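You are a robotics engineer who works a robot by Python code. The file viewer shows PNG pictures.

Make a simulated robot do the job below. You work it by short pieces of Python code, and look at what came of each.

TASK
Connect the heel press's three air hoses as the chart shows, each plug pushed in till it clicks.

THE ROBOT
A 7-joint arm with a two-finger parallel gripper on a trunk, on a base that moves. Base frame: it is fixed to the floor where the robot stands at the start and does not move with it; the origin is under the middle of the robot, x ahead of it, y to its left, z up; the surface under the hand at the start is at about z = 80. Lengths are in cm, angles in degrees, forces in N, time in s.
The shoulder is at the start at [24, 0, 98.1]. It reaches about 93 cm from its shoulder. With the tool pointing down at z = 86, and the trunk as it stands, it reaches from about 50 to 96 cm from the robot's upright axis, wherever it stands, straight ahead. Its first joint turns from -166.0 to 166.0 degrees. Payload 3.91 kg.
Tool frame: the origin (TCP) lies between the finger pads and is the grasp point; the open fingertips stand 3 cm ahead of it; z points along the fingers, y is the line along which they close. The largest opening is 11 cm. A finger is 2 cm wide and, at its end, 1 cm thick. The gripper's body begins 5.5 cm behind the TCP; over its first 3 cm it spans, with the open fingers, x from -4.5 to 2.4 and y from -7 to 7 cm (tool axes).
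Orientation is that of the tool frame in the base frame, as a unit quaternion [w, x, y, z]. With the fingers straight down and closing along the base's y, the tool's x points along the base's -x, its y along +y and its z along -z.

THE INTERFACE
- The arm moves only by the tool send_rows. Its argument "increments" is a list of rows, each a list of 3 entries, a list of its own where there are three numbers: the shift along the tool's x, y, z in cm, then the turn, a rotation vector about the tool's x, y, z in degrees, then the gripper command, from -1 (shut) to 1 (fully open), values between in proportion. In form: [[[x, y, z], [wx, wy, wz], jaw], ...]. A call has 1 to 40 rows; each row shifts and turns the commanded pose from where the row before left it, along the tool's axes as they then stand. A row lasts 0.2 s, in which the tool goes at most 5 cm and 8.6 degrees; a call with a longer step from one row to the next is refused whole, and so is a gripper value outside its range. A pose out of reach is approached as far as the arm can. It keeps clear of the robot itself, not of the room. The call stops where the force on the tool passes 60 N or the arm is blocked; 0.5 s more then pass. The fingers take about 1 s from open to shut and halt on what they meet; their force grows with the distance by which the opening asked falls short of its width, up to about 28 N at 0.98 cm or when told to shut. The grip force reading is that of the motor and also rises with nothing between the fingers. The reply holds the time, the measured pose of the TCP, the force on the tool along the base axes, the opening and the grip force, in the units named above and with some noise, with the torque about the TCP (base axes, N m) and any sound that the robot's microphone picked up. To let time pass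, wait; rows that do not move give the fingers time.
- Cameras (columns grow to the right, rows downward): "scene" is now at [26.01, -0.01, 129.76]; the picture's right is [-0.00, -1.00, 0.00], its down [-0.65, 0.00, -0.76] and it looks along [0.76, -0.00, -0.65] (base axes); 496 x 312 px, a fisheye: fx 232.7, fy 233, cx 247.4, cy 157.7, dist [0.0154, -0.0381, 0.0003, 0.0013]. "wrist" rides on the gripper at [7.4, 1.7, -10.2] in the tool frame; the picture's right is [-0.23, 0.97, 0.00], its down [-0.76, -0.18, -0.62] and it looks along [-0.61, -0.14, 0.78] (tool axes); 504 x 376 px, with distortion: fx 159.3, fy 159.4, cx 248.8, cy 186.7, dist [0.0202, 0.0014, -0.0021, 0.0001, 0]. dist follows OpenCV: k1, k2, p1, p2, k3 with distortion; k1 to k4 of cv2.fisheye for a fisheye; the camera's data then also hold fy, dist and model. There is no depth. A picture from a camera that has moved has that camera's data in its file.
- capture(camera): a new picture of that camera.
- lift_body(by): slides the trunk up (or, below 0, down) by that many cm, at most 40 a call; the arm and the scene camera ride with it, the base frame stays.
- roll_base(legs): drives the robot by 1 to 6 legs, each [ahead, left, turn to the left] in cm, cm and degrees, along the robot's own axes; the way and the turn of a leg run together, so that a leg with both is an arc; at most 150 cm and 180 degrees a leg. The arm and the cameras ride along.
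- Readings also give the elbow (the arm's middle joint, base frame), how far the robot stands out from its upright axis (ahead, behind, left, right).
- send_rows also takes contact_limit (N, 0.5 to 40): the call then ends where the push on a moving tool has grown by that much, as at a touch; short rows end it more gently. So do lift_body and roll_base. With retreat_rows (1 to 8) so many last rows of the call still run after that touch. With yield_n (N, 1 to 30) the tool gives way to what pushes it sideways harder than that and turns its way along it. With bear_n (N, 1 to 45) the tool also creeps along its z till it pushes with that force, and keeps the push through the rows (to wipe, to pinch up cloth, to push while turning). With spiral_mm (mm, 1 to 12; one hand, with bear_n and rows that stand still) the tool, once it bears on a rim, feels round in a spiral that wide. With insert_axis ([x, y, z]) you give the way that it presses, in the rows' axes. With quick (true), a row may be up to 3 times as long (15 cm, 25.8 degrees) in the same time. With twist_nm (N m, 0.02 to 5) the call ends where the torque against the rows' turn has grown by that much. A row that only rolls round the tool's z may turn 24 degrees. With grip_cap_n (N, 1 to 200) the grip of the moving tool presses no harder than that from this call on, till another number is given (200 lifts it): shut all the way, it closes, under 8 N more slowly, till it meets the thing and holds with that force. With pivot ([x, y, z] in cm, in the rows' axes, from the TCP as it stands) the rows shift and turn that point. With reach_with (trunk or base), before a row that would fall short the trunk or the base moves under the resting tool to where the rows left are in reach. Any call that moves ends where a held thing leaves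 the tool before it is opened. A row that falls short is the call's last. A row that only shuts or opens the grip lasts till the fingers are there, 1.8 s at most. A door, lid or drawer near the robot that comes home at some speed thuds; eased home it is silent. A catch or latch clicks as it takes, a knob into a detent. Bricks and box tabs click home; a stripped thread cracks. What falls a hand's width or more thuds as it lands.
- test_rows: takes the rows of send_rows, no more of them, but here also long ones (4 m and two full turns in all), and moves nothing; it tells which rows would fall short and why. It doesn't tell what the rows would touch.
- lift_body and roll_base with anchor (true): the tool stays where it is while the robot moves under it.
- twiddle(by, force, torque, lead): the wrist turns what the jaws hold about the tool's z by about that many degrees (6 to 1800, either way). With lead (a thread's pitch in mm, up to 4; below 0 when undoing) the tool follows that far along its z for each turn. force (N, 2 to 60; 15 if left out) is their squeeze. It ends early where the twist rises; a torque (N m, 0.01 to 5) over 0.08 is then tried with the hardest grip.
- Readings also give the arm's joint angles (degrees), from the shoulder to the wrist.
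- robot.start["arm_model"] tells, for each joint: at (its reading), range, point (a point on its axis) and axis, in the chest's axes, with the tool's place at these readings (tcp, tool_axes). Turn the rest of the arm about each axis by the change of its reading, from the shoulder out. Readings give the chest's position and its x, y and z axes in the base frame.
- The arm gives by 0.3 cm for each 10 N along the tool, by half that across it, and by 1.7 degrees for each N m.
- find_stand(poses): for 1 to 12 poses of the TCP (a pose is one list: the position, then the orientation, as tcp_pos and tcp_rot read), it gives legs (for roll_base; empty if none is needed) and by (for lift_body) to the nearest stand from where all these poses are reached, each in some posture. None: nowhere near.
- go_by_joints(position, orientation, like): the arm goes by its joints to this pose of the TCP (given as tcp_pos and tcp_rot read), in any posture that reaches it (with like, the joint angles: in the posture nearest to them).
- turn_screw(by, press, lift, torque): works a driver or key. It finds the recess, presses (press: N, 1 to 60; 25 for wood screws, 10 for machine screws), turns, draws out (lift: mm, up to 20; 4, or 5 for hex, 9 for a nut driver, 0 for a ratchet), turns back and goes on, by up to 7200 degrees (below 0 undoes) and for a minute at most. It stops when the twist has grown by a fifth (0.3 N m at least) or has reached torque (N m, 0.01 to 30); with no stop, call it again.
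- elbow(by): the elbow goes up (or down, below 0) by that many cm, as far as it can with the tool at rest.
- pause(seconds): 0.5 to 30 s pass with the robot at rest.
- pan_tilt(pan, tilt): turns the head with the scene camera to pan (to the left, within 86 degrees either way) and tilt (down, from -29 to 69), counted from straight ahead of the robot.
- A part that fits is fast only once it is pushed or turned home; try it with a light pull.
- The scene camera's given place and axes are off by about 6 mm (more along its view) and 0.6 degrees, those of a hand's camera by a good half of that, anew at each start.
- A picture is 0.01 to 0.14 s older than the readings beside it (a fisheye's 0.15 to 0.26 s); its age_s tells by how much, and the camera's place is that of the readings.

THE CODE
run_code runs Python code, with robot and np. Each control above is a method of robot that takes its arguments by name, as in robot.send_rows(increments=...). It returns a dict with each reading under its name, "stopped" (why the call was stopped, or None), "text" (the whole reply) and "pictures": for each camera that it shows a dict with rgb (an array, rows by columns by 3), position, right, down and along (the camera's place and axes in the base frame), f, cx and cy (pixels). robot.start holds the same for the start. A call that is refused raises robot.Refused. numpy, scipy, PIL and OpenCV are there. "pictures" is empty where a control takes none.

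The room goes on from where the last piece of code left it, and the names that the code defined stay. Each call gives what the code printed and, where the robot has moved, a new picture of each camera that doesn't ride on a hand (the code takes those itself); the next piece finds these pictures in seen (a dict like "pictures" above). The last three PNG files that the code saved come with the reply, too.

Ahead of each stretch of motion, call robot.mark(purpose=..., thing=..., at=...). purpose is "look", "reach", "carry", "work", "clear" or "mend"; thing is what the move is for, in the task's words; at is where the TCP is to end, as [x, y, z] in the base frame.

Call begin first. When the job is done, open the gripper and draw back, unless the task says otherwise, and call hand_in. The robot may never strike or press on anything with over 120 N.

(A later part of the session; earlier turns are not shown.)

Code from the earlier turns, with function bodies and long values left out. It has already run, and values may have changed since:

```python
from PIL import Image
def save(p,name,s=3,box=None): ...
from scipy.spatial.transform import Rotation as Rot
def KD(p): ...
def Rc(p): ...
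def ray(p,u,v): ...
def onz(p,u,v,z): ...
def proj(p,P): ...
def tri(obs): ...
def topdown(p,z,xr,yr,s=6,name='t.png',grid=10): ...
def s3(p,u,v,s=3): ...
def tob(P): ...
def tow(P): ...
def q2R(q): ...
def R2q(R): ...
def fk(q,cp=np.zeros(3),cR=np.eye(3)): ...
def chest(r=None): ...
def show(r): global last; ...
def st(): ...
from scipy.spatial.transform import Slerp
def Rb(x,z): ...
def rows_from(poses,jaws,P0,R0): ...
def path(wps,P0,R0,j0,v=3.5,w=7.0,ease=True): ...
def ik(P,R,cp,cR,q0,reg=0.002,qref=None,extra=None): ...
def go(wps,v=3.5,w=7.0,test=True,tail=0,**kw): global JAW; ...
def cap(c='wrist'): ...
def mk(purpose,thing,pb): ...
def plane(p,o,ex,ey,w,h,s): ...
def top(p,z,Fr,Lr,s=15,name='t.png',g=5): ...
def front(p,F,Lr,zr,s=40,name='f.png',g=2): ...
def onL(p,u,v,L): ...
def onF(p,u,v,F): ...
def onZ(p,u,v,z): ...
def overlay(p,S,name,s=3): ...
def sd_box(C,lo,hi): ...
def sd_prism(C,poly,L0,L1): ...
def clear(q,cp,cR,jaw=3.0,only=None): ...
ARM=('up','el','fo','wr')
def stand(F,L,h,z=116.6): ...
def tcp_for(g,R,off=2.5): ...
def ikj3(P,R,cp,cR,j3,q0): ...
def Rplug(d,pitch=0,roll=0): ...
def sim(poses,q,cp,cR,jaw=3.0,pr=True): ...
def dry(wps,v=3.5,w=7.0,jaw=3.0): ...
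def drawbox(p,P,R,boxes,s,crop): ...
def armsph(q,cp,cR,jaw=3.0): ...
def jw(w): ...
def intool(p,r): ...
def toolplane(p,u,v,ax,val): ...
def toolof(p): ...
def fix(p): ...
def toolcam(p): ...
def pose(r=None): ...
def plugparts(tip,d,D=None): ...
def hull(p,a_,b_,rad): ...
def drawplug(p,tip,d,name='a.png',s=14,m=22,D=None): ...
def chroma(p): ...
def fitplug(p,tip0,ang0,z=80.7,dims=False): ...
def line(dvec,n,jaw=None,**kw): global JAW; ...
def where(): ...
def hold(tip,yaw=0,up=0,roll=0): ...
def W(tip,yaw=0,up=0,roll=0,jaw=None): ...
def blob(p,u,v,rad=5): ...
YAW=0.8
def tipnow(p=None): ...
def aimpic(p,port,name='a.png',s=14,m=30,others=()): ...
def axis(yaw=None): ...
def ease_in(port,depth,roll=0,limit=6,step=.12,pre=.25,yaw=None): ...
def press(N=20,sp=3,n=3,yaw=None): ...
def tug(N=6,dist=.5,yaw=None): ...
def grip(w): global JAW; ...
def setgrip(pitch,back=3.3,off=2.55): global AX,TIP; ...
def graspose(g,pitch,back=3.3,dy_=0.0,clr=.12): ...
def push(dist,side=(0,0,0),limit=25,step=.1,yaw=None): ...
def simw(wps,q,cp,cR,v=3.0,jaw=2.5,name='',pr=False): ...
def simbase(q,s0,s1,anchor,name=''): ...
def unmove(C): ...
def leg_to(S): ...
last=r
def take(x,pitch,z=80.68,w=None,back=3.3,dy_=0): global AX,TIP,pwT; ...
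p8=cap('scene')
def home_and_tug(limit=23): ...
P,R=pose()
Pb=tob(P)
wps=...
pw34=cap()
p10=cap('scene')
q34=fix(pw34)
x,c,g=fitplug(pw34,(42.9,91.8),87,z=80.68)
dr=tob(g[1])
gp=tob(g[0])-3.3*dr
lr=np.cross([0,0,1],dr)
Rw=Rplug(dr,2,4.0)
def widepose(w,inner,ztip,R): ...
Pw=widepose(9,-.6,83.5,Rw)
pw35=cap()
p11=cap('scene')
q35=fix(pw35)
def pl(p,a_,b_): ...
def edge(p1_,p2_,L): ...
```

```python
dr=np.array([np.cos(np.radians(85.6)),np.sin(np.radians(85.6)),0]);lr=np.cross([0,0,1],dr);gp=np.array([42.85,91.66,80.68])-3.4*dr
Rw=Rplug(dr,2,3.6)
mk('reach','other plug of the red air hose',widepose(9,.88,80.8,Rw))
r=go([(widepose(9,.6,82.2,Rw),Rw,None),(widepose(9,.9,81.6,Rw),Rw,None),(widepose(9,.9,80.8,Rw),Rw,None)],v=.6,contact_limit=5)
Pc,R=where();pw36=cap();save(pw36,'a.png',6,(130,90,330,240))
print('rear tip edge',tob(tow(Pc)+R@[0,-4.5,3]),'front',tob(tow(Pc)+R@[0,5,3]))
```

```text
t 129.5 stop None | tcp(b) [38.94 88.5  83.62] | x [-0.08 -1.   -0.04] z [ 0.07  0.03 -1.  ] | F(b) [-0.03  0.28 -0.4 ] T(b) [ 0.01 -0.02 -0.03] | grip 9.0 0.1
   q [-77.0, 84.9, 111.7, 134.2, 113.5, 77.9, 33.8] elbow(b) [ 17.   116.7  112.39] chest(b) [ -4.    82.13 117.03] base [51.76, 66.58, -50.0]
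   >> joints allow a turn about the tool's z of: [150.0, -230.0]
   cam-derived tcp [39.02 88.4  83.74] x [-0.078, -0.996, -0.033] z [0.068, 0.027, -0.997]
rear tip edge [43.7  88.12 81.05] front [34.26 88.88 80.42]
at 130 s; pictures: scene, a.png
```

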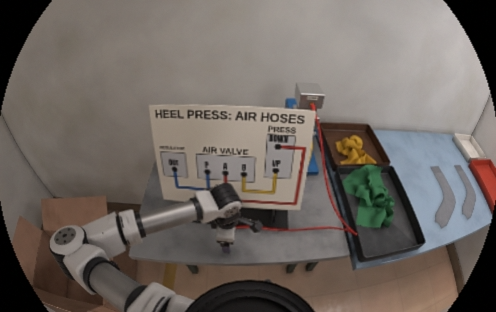

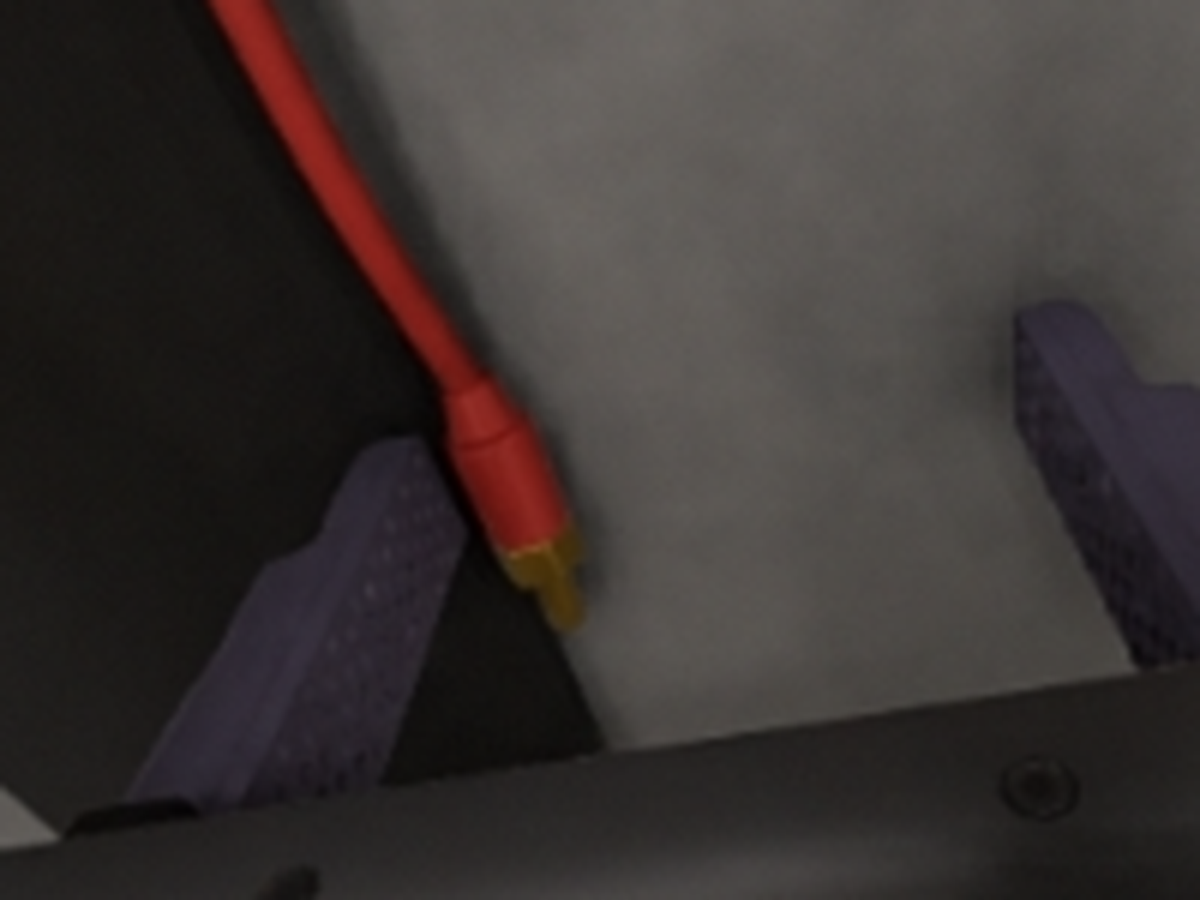

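```python
P0,R0=pose();Pb=tob(P0);Rl=Rplug([np.cos(np.radians(88)),np.sin(np.radians(88)),0],2,0);sl=Slerp([0,1],Rot.from_matrix([R0,Rl]))
Pe=np.array([38.0,88.35,83.24]);Pa=Pb+[0,0,-.24]
seq=[(Pa,0,9),(Pa,0,8.2),(Pa,0,7.3),(Pa,0,6.4),(Pa,0,5.6)]+[(Pa+(Pe-Pa)*t,t,w_) for t,w_ in[(.25,4.8),(.5,4.0),(.75,3.3),(1,2.7),(1,2.7)]]
rows=rows_from([(tow(p_),sl(t).as_matrix()) for p_,t,w_ in seq],[jw(w_) for p_,t,w_ in seq],P0,R0)
r=robot.send_rows(increments=rows);JAW=jw(2.7);show(r);where()
pw37=cap();top(fix(pw37),80.7,(32,46),(80,98),60,'t.png',1);save(pw37,'a.png',6,(160,90,340,240))
```

```text
t 132.2 stop None | tcp(b) [37.89 88.46 83.09] | x [-0.03 -1.   -0.03] z [ 0.    0.03 -1.  ] | F(b) [-0.6  -0.41  0.6 ] T(b) [-0.02  0.06  0.02] | grip 2.67 0.2
   q [-76.5, 84.5, 112.2, 133.3, 110.6, 79.5, 32.0] elbow(b) [ 17.43 116.46 112.37] chest(b) [ -4.01  82.14 117.03] base [51.76, 66.58, -50.0]
   >> joints allow a turn about the tool's z of: [150.0, -220.0]
   cam-derived tcp [37.93 88.47 83.06] x [-0.03, -0.999, -0.03] z [0.002, 0.03, -1.0]
at 132 s; pictures: scene, t.png, a.png
```

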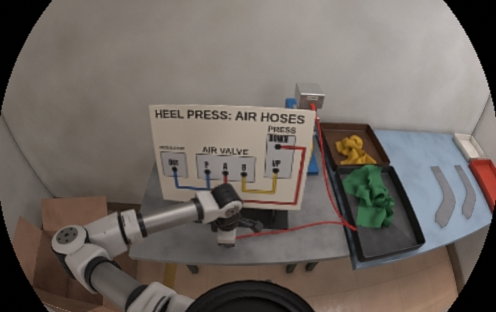

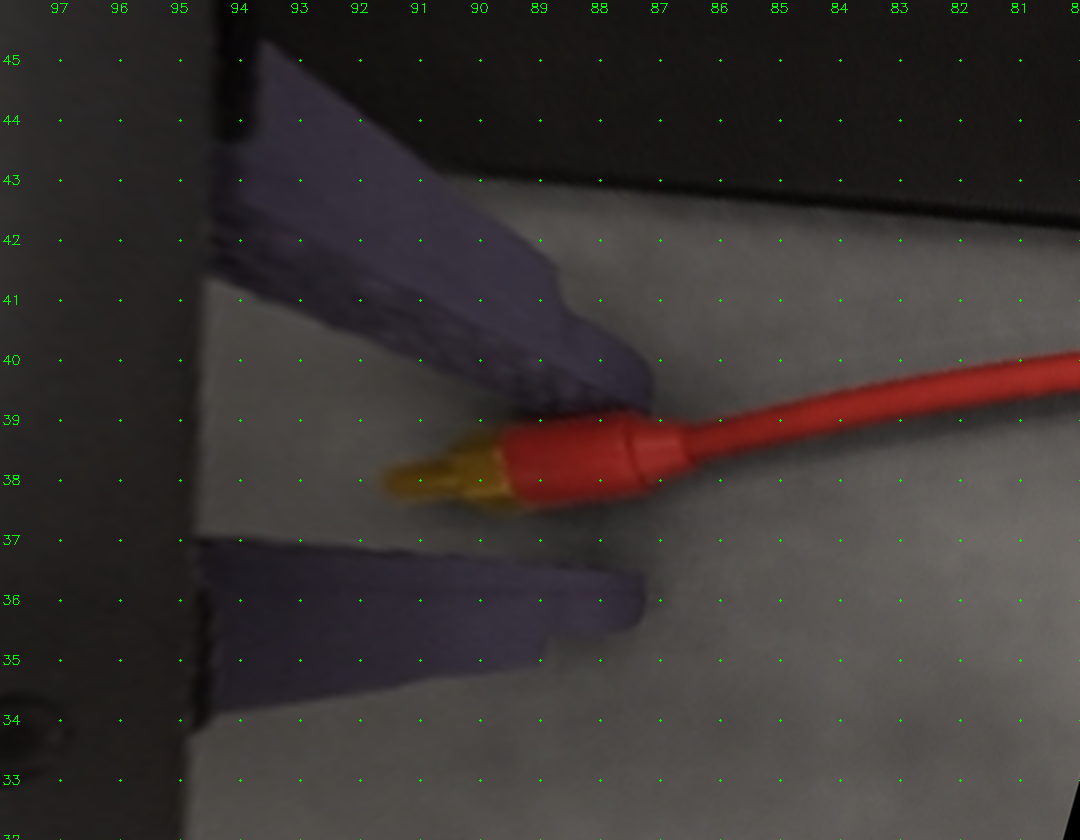

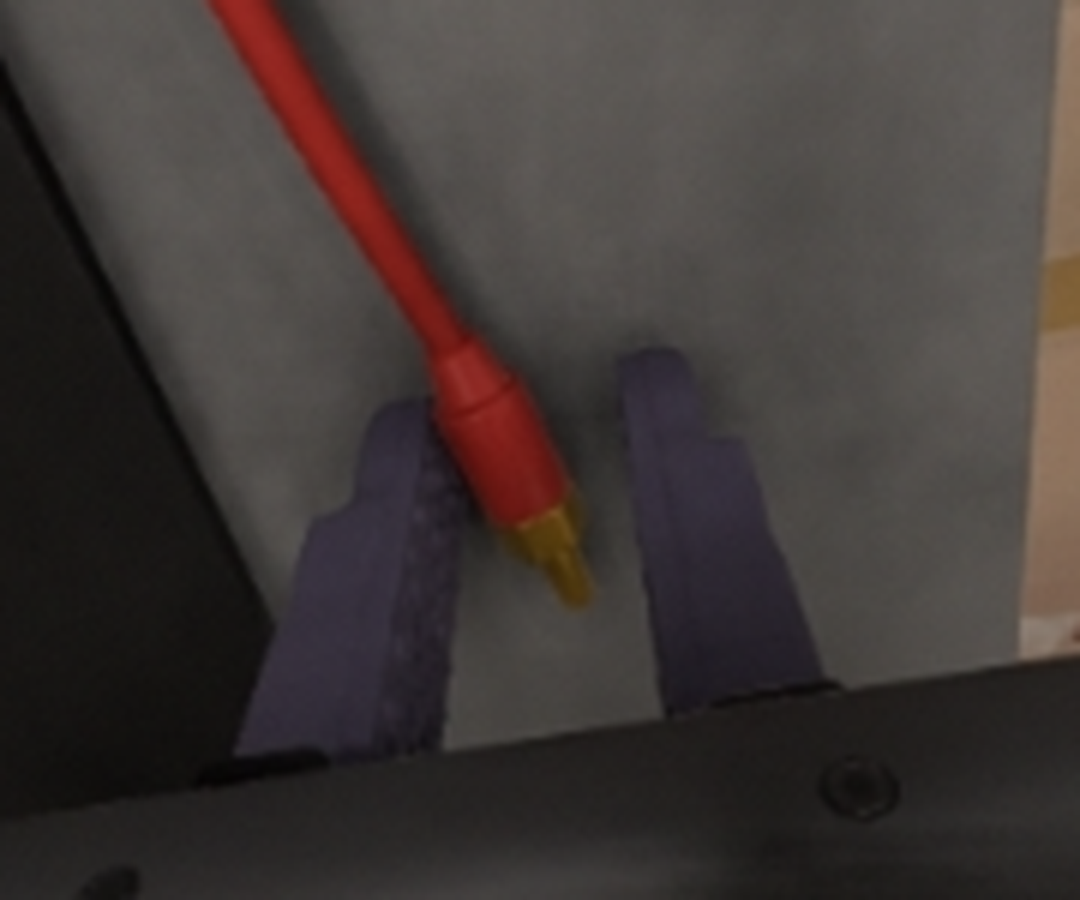

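```python
x,c,g=fitplug(pw37,(38.0,91.5),97,z=80.68);print(x,c)
P0,R0=pose();d95=[np.cos(np.radians(96)),np.sin(np.radians(96)),0];Rl=Rplug(d95,2,0);sl=Slerp([0,1],Rot.from_matrix([R0,Rl]))
Pe=np.array([38.0,x[1]-3.42,83.19]);Pb=tob(P0)
rows=rows_from([(tow(Pb+(Pe-Pb)*t),sl(t).as_matrix()) for t in(.5,1,1)],[jw(2.5),jw(2.2),-1],P0,R0)
r=robot.send_rows(increments=rows);JAW=-1;show(r)
pwT=cap();P,R=toolof(pwT);where()
def tip_from(p,zw=80.68,x0=-3.35):
    "fit the plug's place along the tool's x, lying level at height zw, centred between the pads"
    P,R=toolof(p);q=fix(p);d=-R[:,0].copy();d[2]=0;d/=np.linalg.norm(d)
    def tipw(xx):
        t=P+R@[xx,0,0];return t+R[:,2]*(zw-t[2])/R[2,2]
    return tipw,d
tw,d=tip_from(pwT);ims=[drawplug(fix(pwT),tw(xx),d,None,s=9,m=16) for xx in(-3.2,-3.4,-3.6)]
h=min(i.shape[0] for i in ims);Image.fromarray(np.hstack([i[:h] for i in ims])).save('a.png')
```

```text
[37.91 91.45 97.94] 14.23939822899714
t 133.5 stop None | tcp(b) [37.94 87.88 83.26] | x [ 0.1  -0.99 -0.04] z [-0.    0.04 -1.  ] | F(b) [-0.18 -0.37  0.5 ] T(b) [ 0.01 -0.01 -0.01] | grip 1.25 27.6
   q [-75.8, 83.5, 111.5, 133.3, 110.6, 81.2, 23.7] elbow(b) [ 17.32 115.95 111.38] chest(b) [ -4.01  82.14 117.03] base [51.76, 66.58, -50.0]
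   >> joints allow a turn about the tool's z of: [160.0, -210.0]
   cam-derived tcp [37.94 88.09 83.36] x [0.105, -0.994, -0.036] z [-0.005, 0.035, -0.999]
at 134 s; pictures: scene, a.png
```

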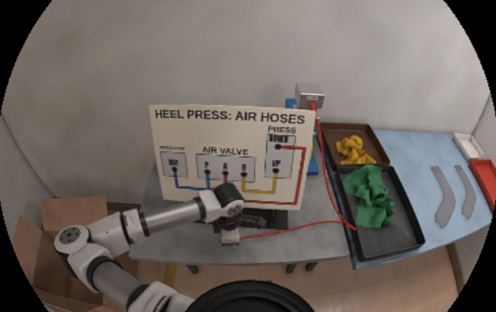

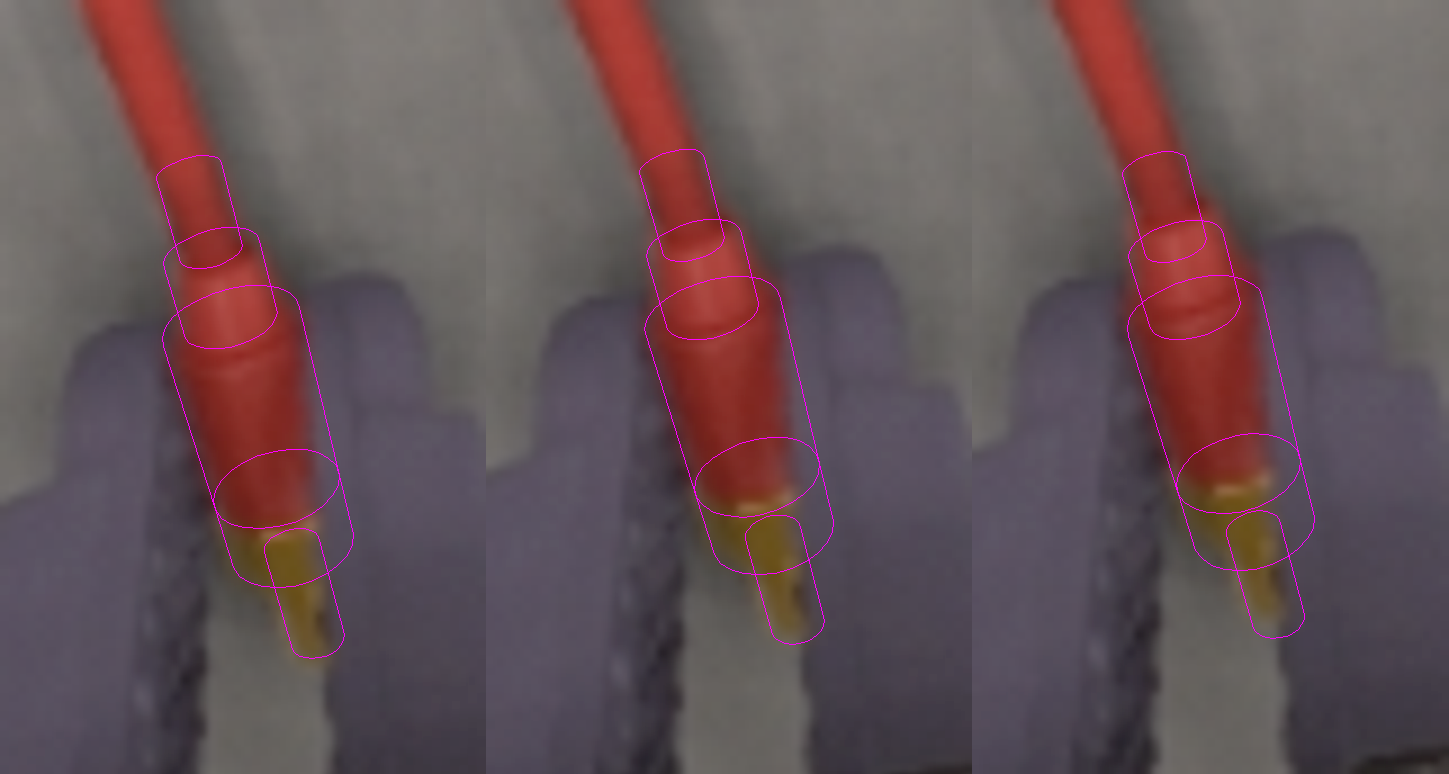

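```python
P,R=toolof(pwT);TIP=R.T@(tw(-3.33)-P);AX=R.T@d;print(TIP,AX)
wps=[W([37,91,89],95),W([36,84,104],85),W([37,73,116],68),W([45,62,121],42),W([56,61,122],15)]
o=dry(wps,v=3,jaw=1.4)
mk('carry','red air hose plug to valve port A',[61.5,92.5,86.3])
r=go(wps,v=3)
p12=cap('scene');save(p12,'s.png',4,(130,20,430,290));pw38=cap();save(pw38,'w.png',2)
```

```text
[-3.33  0.    2.8 ] [-1.   -0.    0.04]
0 [37.87 88.08 84.42] [-76.  84. 110. 134. 109.  82.  24.] (5.0, 'wr', 'chart') (0.5, 'bo', 'chart') err 0.0
3 [37.22 87.48 92.47] [-77.  90.  98. 139.  97.  87.  24.] (8.2, 'wr', 'chart') (3.1, 'bo', 'chart') err 0.0
6 [ 36.16  84.26 100.74] [-73.  95.  83. 141.  82.  92.  23.] (11.6, 'wr', 'chart') (6.7, 'bo', 'chart') err 0.0
9 [ 35.7   79.5  108.32] [-65. 101.  71. 139.  69.  96.  21.] (14.6, 'wr', 'chart') (9.3, 'bo', 'chart') err 0.0
12 [ 35.71  73.61 115.45] [-54. 107.  63. 131.  60. 100.  23.] (19.1, 'wr', 'chart') (10.6, 'bo', 'chart') err 0.0
15 [ 36.52  66.54 120.47] [-40. 113.  62. 121.  57. 102.  30.] (18.7, 'el', 'chart') (11.2, 'bo', 'chart') err 0.0
18 [ 42.07  59.75 123.59] [-25. 114.  66. 103.  62. 107.  50.] (15.4, 'el', 'chart') (12.7, 'bo', 'chart') err 0.0
21 [ 49.36  59.86 124.58] [-21. 110.  67.  90.  70. 111.  81.] (13.0, 'el', 'chart') (11.3, 'bo', 'chart') err 0.0
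23 [ 52.69  60.11 124.68] [-19. 110.  69.  84.  73. 112.  94.] (12.6, 'el', 'chart') (11.3, 'bo', 'chart') err 0.0
min (5.0, 'wr', 'chart') (0.5, 'bo', 'chart')
24 rows; every row is in reach
t 139.0 stop None | tcp(b) [ 52.64  59.91 124.42] | x [-0.96 -0.26 -0.04] z [ 0.04  0.01 -1.  ] | F(b) [-0.31  1.04 -0.8 ] T(b) [ 0.04 -0.07 -0.01] | grip 1.25 28.3
   q [-19.2, 112.0, 71.0, 83.6, 71.3, 110.0, 94.2] elbow(b) [ 37.98  90.12 132.  ] chest(b) [ -3.94  82.32 116.86] base [51.76, 66.58, -50.0]
   >> joints allow a turn about the tool's z of: [80.0, -270.0]
at 139 s; pictures: scene, s.png, w.png
```

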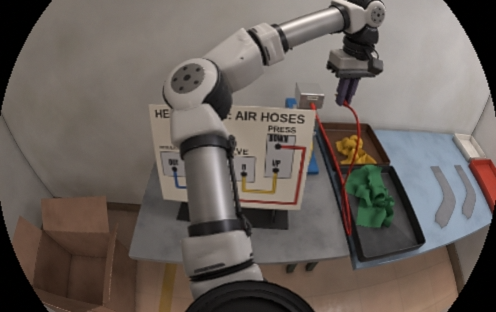

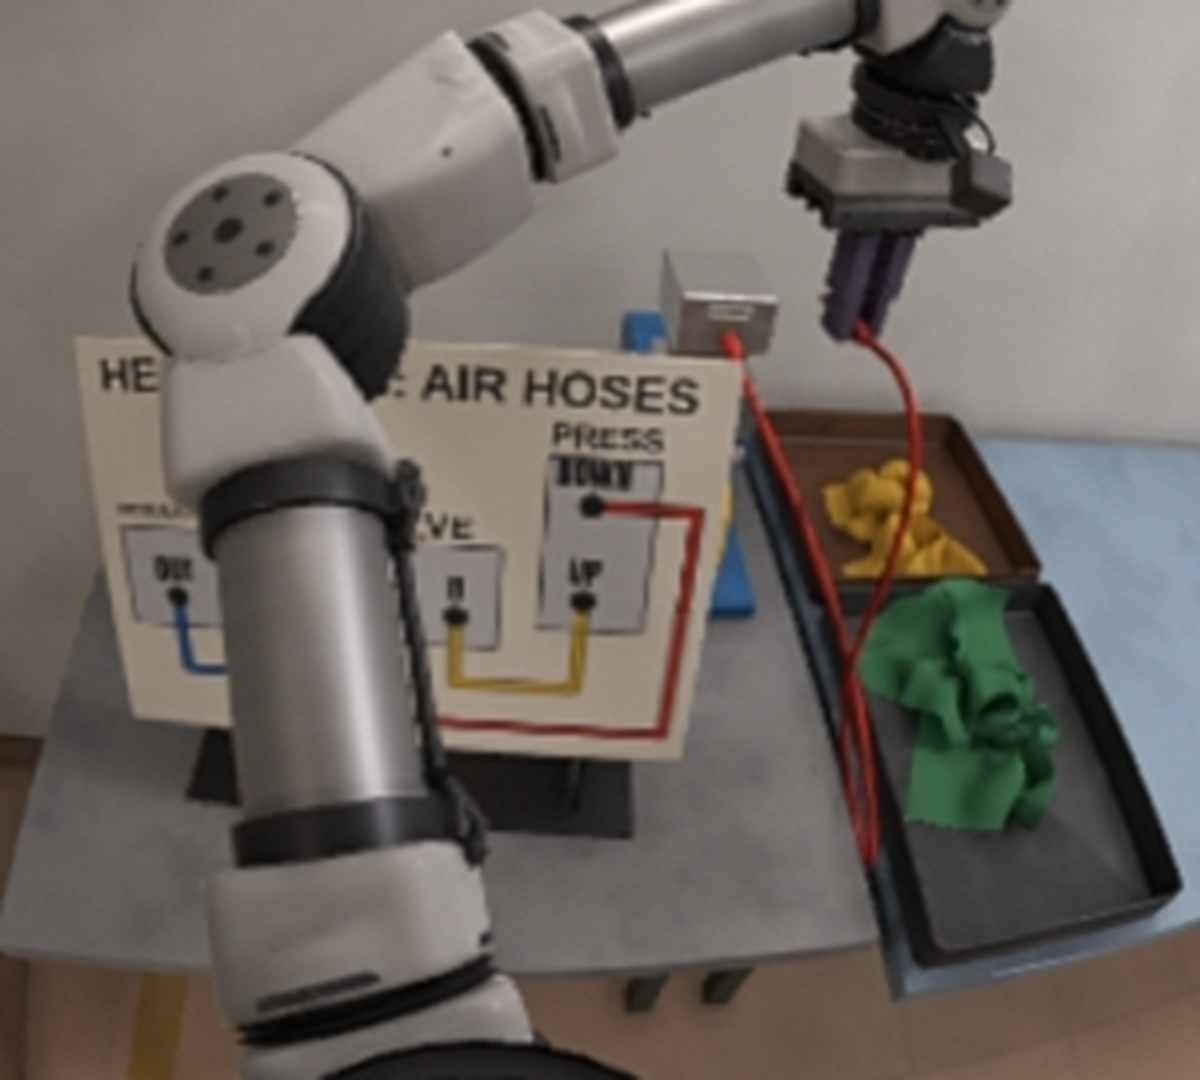

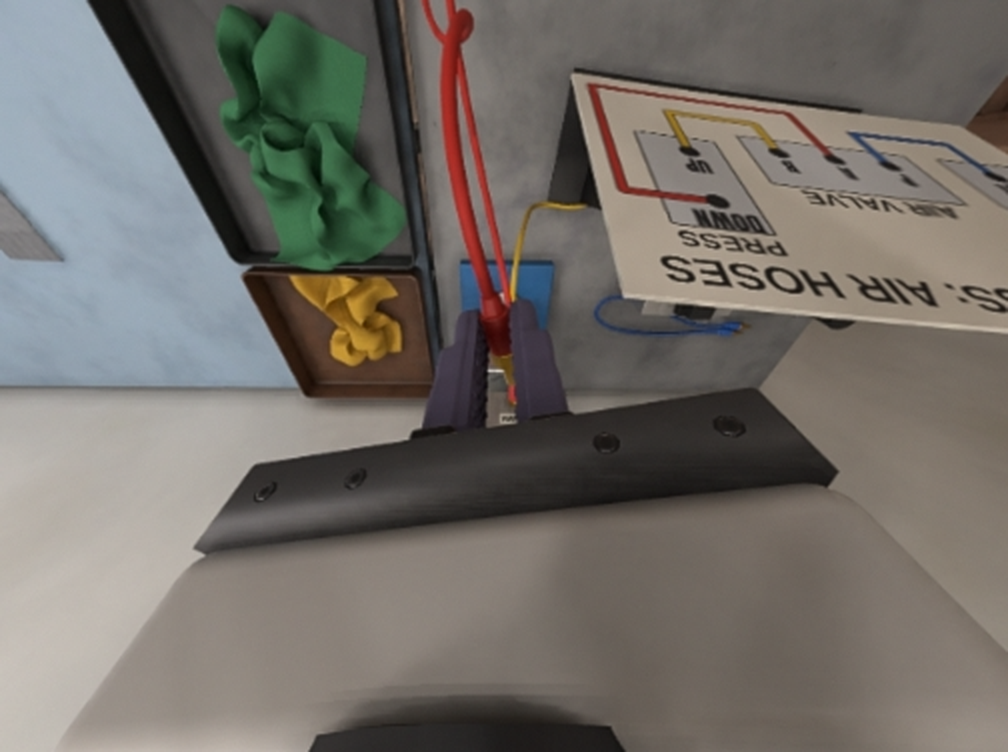

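```python
wps=[W([63,62.5,122],22),W([68.5,67,121.5],32)]
o=dry(wps,v=2.5,jaw=1.4)
S1n=(-17.8,82.3,.3,116.9);S0=(6.2,111,20.2,116.9)
q=simbase(o[-1][0],S1n,S0,True,'in')
wA=[W([75,79,112],45),W([73,86,99],38),W([66,90,91],14),W([64.6,92.4,88.3],2),W([64.8,92.5,83.7],YAW),W([66.9,92.5,83.7],YAW)]
q=simw(wA,q,*stand(*S0),jaw=1.4,pr=True)
```

```text
0 [ 53.49  59.81 124.58] [-18. 112.  72.  82.  72. 110.  95.] (13.1, 'el', 'chart') (11.2, 'bo', 'chart') err 0.0
3 [ 59.69  61.17 124.68] [-14. 112.  76.  68.  76. 111. 100.] (12.5, 'el', 'chart') (11.7, 'bo', 'chart') err 0.0
6 [ 64.98  64.59 124.27] [-12. 112.  79.  55.  79. 111. 103.] (12.1, 'el', 'chart') (13.1, 'bo', 'chart') err 0.0
7 [ 65.59  65.18 124.18] [-12. 112.  79.  53.  80. 111. 103.] (12.0, 'el', 'chart') (13.3, 'bo', 'chart') err 0.0
min (12.0, 'el', 'chart') (11.2, 'bo', 'chart')
8 rows; every row is in reach
  in q [ 59. 114.  89.  32.  80. 111.  75.] arm (5.9, 'el', 'chart') hand (13.2, 'bo', 'chart') err 0.0 tcp [ 65.  65. 124.]
0 [ 66.15  65.94 123.77] [ 56. 113.  88.  35.  79. 110.  74.] (5.7, 'el', 'chart') (13.2, 'bo', 'chart') err 0.0
3 [ 70.85  71.84 119.56] [ 41. 111.  86.  53.  77. 106.  65.] (3.9, 'up', 'chart') (10.7, 'bo', 'pblk') err 0.0
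6 [ 72.56  77.23 113.83] [ 28. 107.  86.  69.  77. 101.  57.] (4.3, 'up', 'chart') (7.2, 'bo', 'pblk') err 0.0
9 [ 71.48  81.53 106.1 ] [ 19. 101.  88.  85.  81.  94.  56.] (6.5, 'up', 'chart') (8.3, 'cam', 'chart') err 0.0
12 [68.62 85.38 99.19] [12. 97. 92. 98. 85. 88. 59.] (7.9, 'fo', 'chart') (6.9, 'cam', 'chart') err 0.0
15 [62.69 89.15 93.71] [  6.  93.  96. 114.  91.  84.  67.] (3.1, 'wr', 'chart') (2.2, 'cam', 'chart') err 0.0
18 [61.29 92.44 86.9 ] [  1.  89. 104. 119. 100.  78.  78.] (3.7, 'wr', 'chart') (2.3, 'bo', 'sol') err 0.0
20 [63.47 92.45 86.38] [  1.  89. 105. 115. 100.  78.  82.] (5.9, 'wr', 'chart') (1.3, 'bo', 'sol') err 0.0
min (2.3, 'wr', 'chart') (1.3, 'bo', 'sol')
   q [  1.  89. 105. 115. 100.  78.  82.] arm (2.3, 'wr', 'chart') hand (1.3, 'bo', 'sol') err 0.0 lim j6 5 elbow [ 64. 128. 115.]
at 139 s; pictures: scene
```

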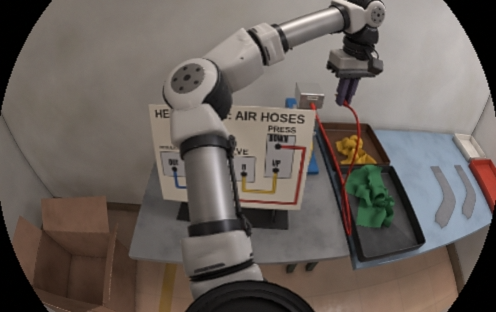

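```python
r=go(wps,v=2.5)
r=robot.roll_base(legs=[leg_to((-5.5,96,10))],anchor=True);show(r)
print(clear(last['joint angles'],*chest(),1.4,ARM))
q=simbase(np.array(last['joint angles']),(-5.5,96,10,tob(chest()[0])[2]),S0,True,'in')
p13=cap('scene');save(p13,'s.png',3)
```

```text
t 141.4 stop None | tcp(b) [ 65.46  65.16 124.2 ] | x [-0.85 -0.53 -0.03] z [ 0.03  0.02 -1.  ] | F(b) [-0.01  0.92 -0.7 ] T(b) [ 0.04 -0.02 -0.07] | grip 1.25 27.8
   q [-12.2, 112.1, 79.5, 53.4, 79.6, 110.5, 103.6] elbow(b) [ 39.12  85.88 131.09] chest(b) [ -3.95  82.33 116.86] base [51.76, 66.58, -50.0]
   >> joints allow a turn about the tool's z of: [60.0, -280.0]
t 145.9 stop None | tcp(b) [ 65.47  65.1  124.18] | x [-0.85 -0.53 -0.04] z [ 0.03  0.02 -1.  ] | F(b) [ 0.29 -0.11  0.2 ] T(b) [ 0.04 -0.   -0.03] | grip 1.25 28.3
   q [11.5, 113.9, 79.8, 64.4, 74.0, 109.2, 77.7] elbow(b) [ 51.05  95.68 132.29] chest(b) [  8.44  98.14 116.91] base [70.27, 65.14, -40.3]
(6.7, 'el', 'chart')
  in q [ 58. 114.  89.  35.  79. 111.  74.] arm (6.0, 'el', 'chart') hand (13.0, 'bo', 'chart') err 0.0 tcp [ 65.  65. 124.]
at 146 s; pictures: scene, s.png
```

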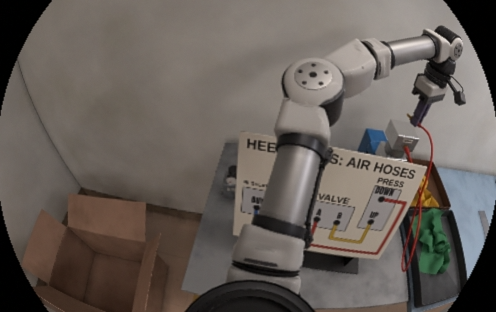

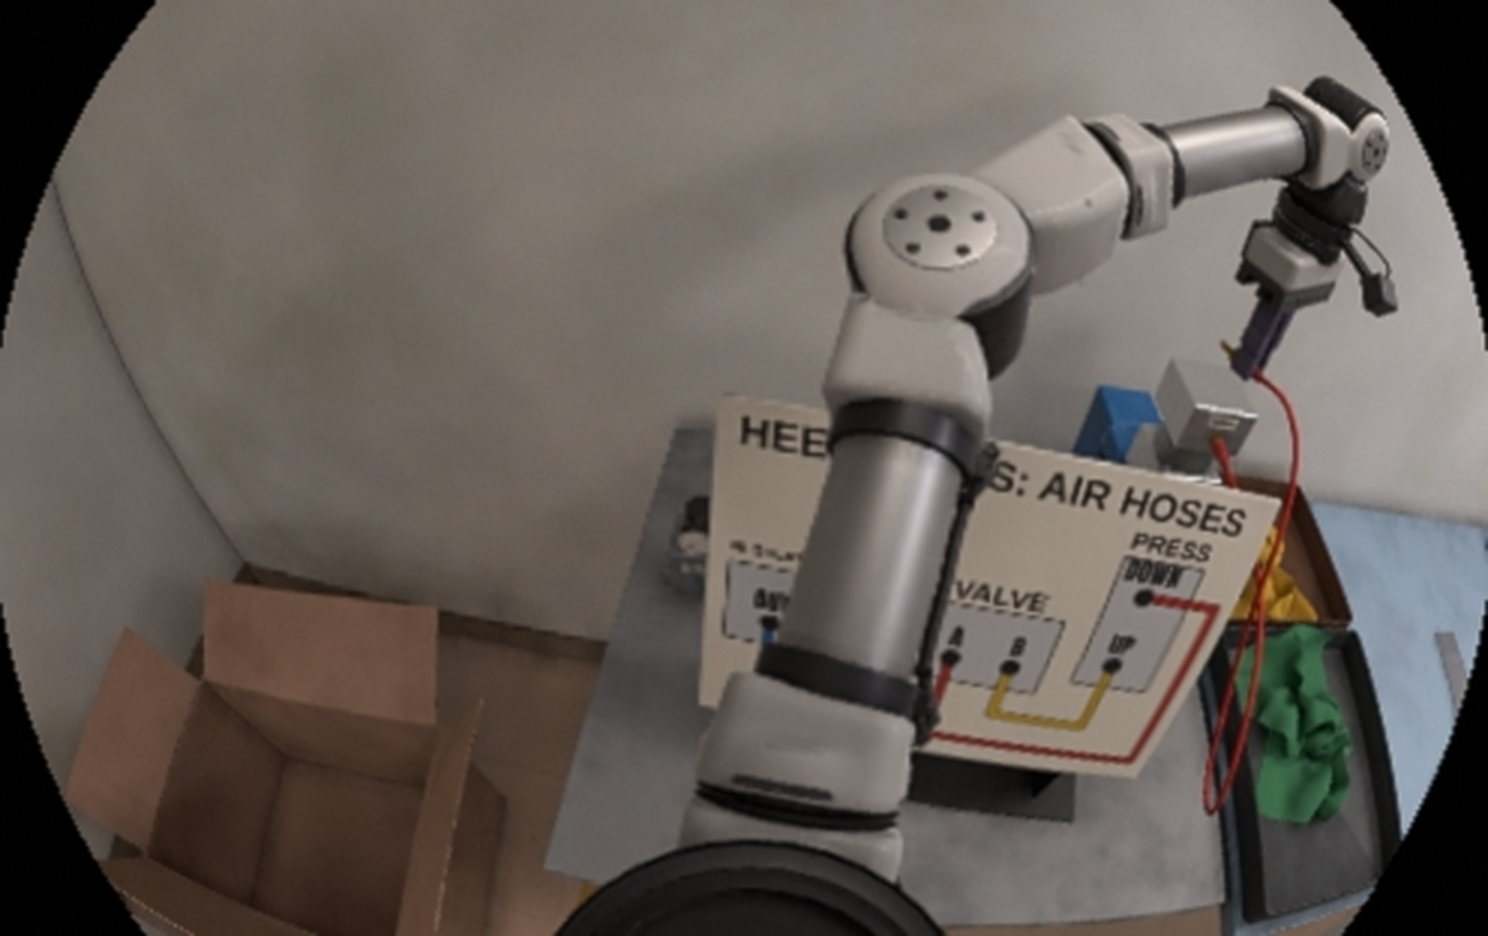

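```python
r=robot.roll_base(legs=[leg_to(S0)],anchor=True);show(r)
print(clear(last['joint angles'],*chest(),1.4,ARM))
r=robot.pan_tilt(pan=-25,tilt=47);last=r
wps=[W([75,79,113],45),W([74,85,101],42)]
o=dry(wps,v=2.5,jaw=1.4)
if min(x_[1][0] for x_ in o)>2.5:
    r=go(wps,v=2.5)
p14=cap('scene');save(p14,'s.png',3);pw39=cap();save(pw39,'w.png',3)
```

```text
t 151.1 stop None | tcp(b) [ 65.39  64.96 124.31] | x [-0.85 -0.53 -0.04] z [ 0.03  0.02 -1.  ] | F(b) [ 0.18 -0.41 -1.1 ] T(b) [ 0.06 -0.    0.  ] | grip 1.25 27.7
   q [59.9, 113.9, 89.8, 30.6, 79.7, 111.2, 76.2] elbow(b) [ 51.59  95.46 131.49] chest(b) [ 19.1  115.73 116.8 ] base [89.3, 66.02, -30.0]
(5.9, 'el', 'chart')
0 [ 66.11  65.79 124.12] [ 58. 114.  89.  33.  79. 111.  75.] (5.8, 'el', 'chart') (13.5, 'bo', 'chart') err 0.0
3 [ 70.24  71.06 121.  ] [ 43. 112.  87.  50.  77. 107.  67.] (4.5, 'up', 'chart') (12.1, 'bo', 'pblk') err 0.0
6 [ 72.52  75.85 116.55] [ 32. 109.  86.  63.  76. 103.  59.] (4.2, 'up', 'chart') (8.6, 'bo', 'pblk') err 0.0
9 [ 72.48  79.65 110.98] [ 23. 105.  87.  76.  78.  98.  56.] (5.6, 'up', 'chart') (7.9, 'bo', 'pblk') err 0.0
12 [ 71.65  82.42 104.56] [ 17. 101.  89.  87.  81.  92.  54.] (7.2, 'up', 'chart') (9.0, 'cam', 'chart') err 0.0
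13 [ 71.45  82.71 103.68] [ 17. 100.  90.  88.  81.  92.  53.] (7.3, 'up', 'chart') (9.0, 'cam', 'chart') err 0.0
min (4.1, 'up', 'chart') (7.7, 'bo', 'pblk')
14 rows; every row is in reach
t 155.7 stop None | tcp(b) [ 71.46  82.66 103.74] | x [-0.74 -0.67 -0.04] z [ 0.02  0.03 -1.  ] | F(b) [ 0.23 -0.19 -0.3 ] T(b) [ 0.01 -0.06 -0.01] | grip 1.25 27.7
   q [17.0, 100.3, 90.0, 87.8, 81.3, 91.7, 53.4] elbow(b) [ 64.24 117.76 123.16] chest(b) [ 19.1  115.76 116.8 ] base [89.31, 66.03, -30.0]
   >> joints allow a turn about the tool's z of: [110.0, -230.0]
at 156 s; pictures: scene, s.png, w.png
```

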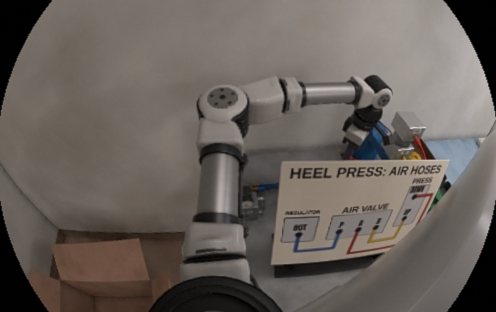

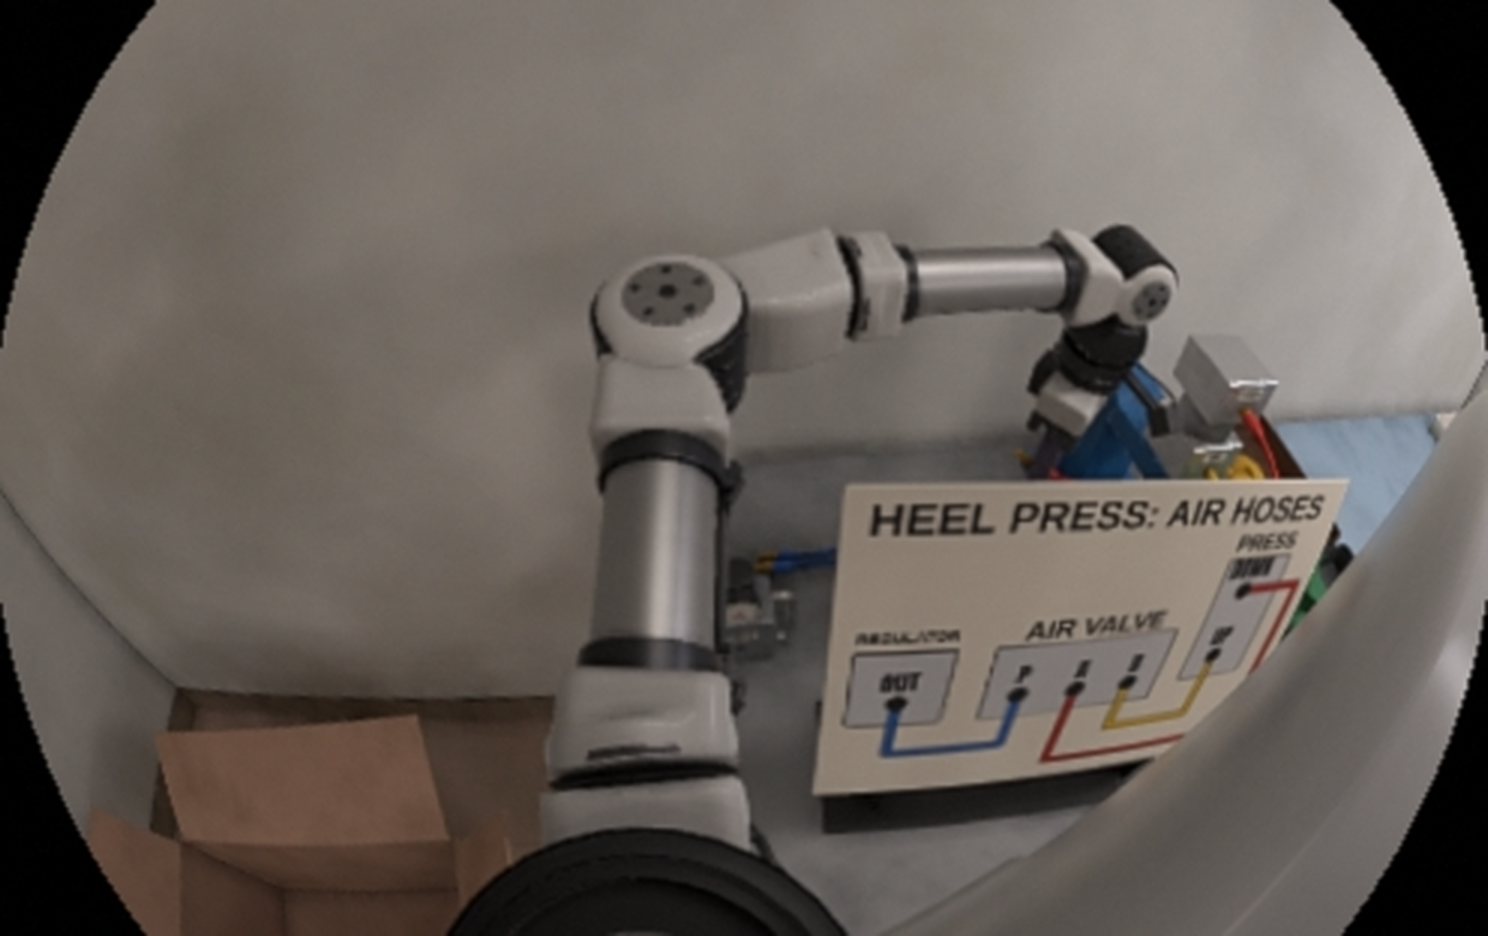

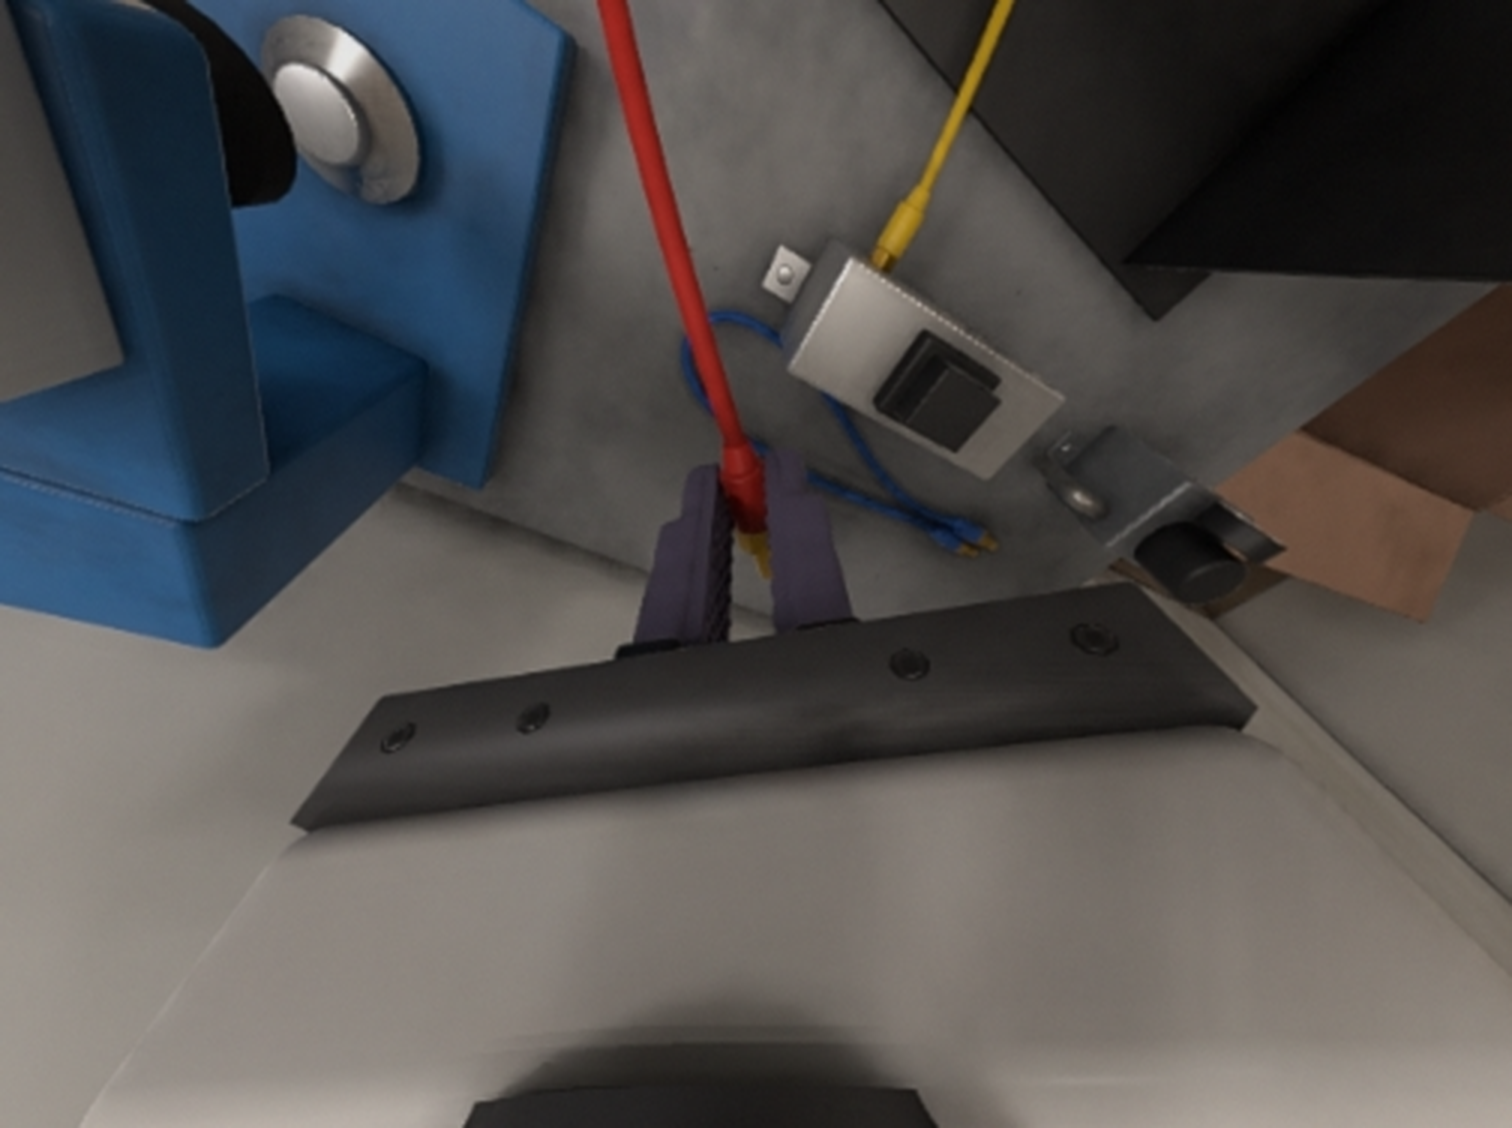

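```python
print('chart',onZ(*s3(p14,847,484),118.8),onZ(*s3(p14,1348,479),118.8),onZ(*s3(p14,814,794),90.7),'plate',onZ(*s3(fix(pw39),1156,321),80.3),onZ(*s3(fix(pw39),880,0),80.3))
wps=[W([69,91,95],32),W([64.8,93,90],18)]
o=dry(wps+[W([64.5,92.6,85.5],4),W([64.9,92.5,83.6],YAW)],v=2,jaw=1.4)
r=go(wps,v=2)
p15=cap('scene');pw40=cap();save(pw40,'w.png',3)
Image.fromarray(np.vstack([np.array(Image.fromarray(p['rgb']).crop((230,100,470,290)).resize((960,760),Image.LANCZOS)) for p in(p14,p15)])).save('s.png')
top(fix(pw40),80.4,(48,68),(62,112),24,'t.png',2)
```

```text
chart [ 55.79 108.05 118.8 ] [ 52.53  67.33 118.8 ] [ 46.84 108.81  90.7 ] plate [ 59.71 105.95  80.3 ] [57.73 82.1  80.3 ]
0 [ 71.24  83.19 103.46] [ 16. 100.  90.  89.  81.  91.  54.] (7.8, 'up', 'chart') (8.8, 'cam', 'chart') err 0.0
3 [ 68.71  86.63 100.6 ] [ 10.  99.  91. 100.  83.  89.  54.] (8.3, 'fo', 'chart') (6.8, 'cam', 'chart') err 0.0
6 [65.62 89.54 97.2 ] [  5.  96.  93. 110.  87.  86.  55.] (5.0, 'wr', 'chart') (4.4, 'cam', 'chart') err 0.0
9 [61.84 91.74 93.5 ] [  2.  94.  97. 118.  91.  83.  60.] (2.2, 'wr', 'chart') (1.4, 'cam', 'chart') err 0.0
12 [61.08 92.36 88.25] [  2.  91. 103. 119.  98.  79.  74.] (3.1, 'wr', 'chart') (2.1, 'cam', 'chart') err 0.0
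14 [61.47 92.45 86.28] [  2.  90. 105. 118. 100.  77.  78.] (4.1, 'wr', 'chart') (1.7, 'bo', 'sol') err 0.0
min (2.2, 'wr', 'chart') (1.3, 'cam', 'chart')
15 rows; every row is in reach
t 158.7 stop None | tcp(b) [61.55 91.92 92.73] | x [-0.95 -0.31 -0.04] z [ 0.04  0.01 -1.  ] | F(b) [ 0.46 -0.38 -0.4 ] T(b) [0.01 0.   0.05] | grip 1.25 28.3
   q [1.6, 93.9, 98.2, 119.2, 92.6, 81.9, 61.6] elbow(b) [ 63.63 127.41 118.72] chest(b) [ 19.09 115.77 116.8 ] base [89.31, 66.03, -30.0]
   >> joints allow a turn about the tool's z of: [110.0, -230.0]
at 159 s; pictures: scene, w.png, s.png, t.png
```

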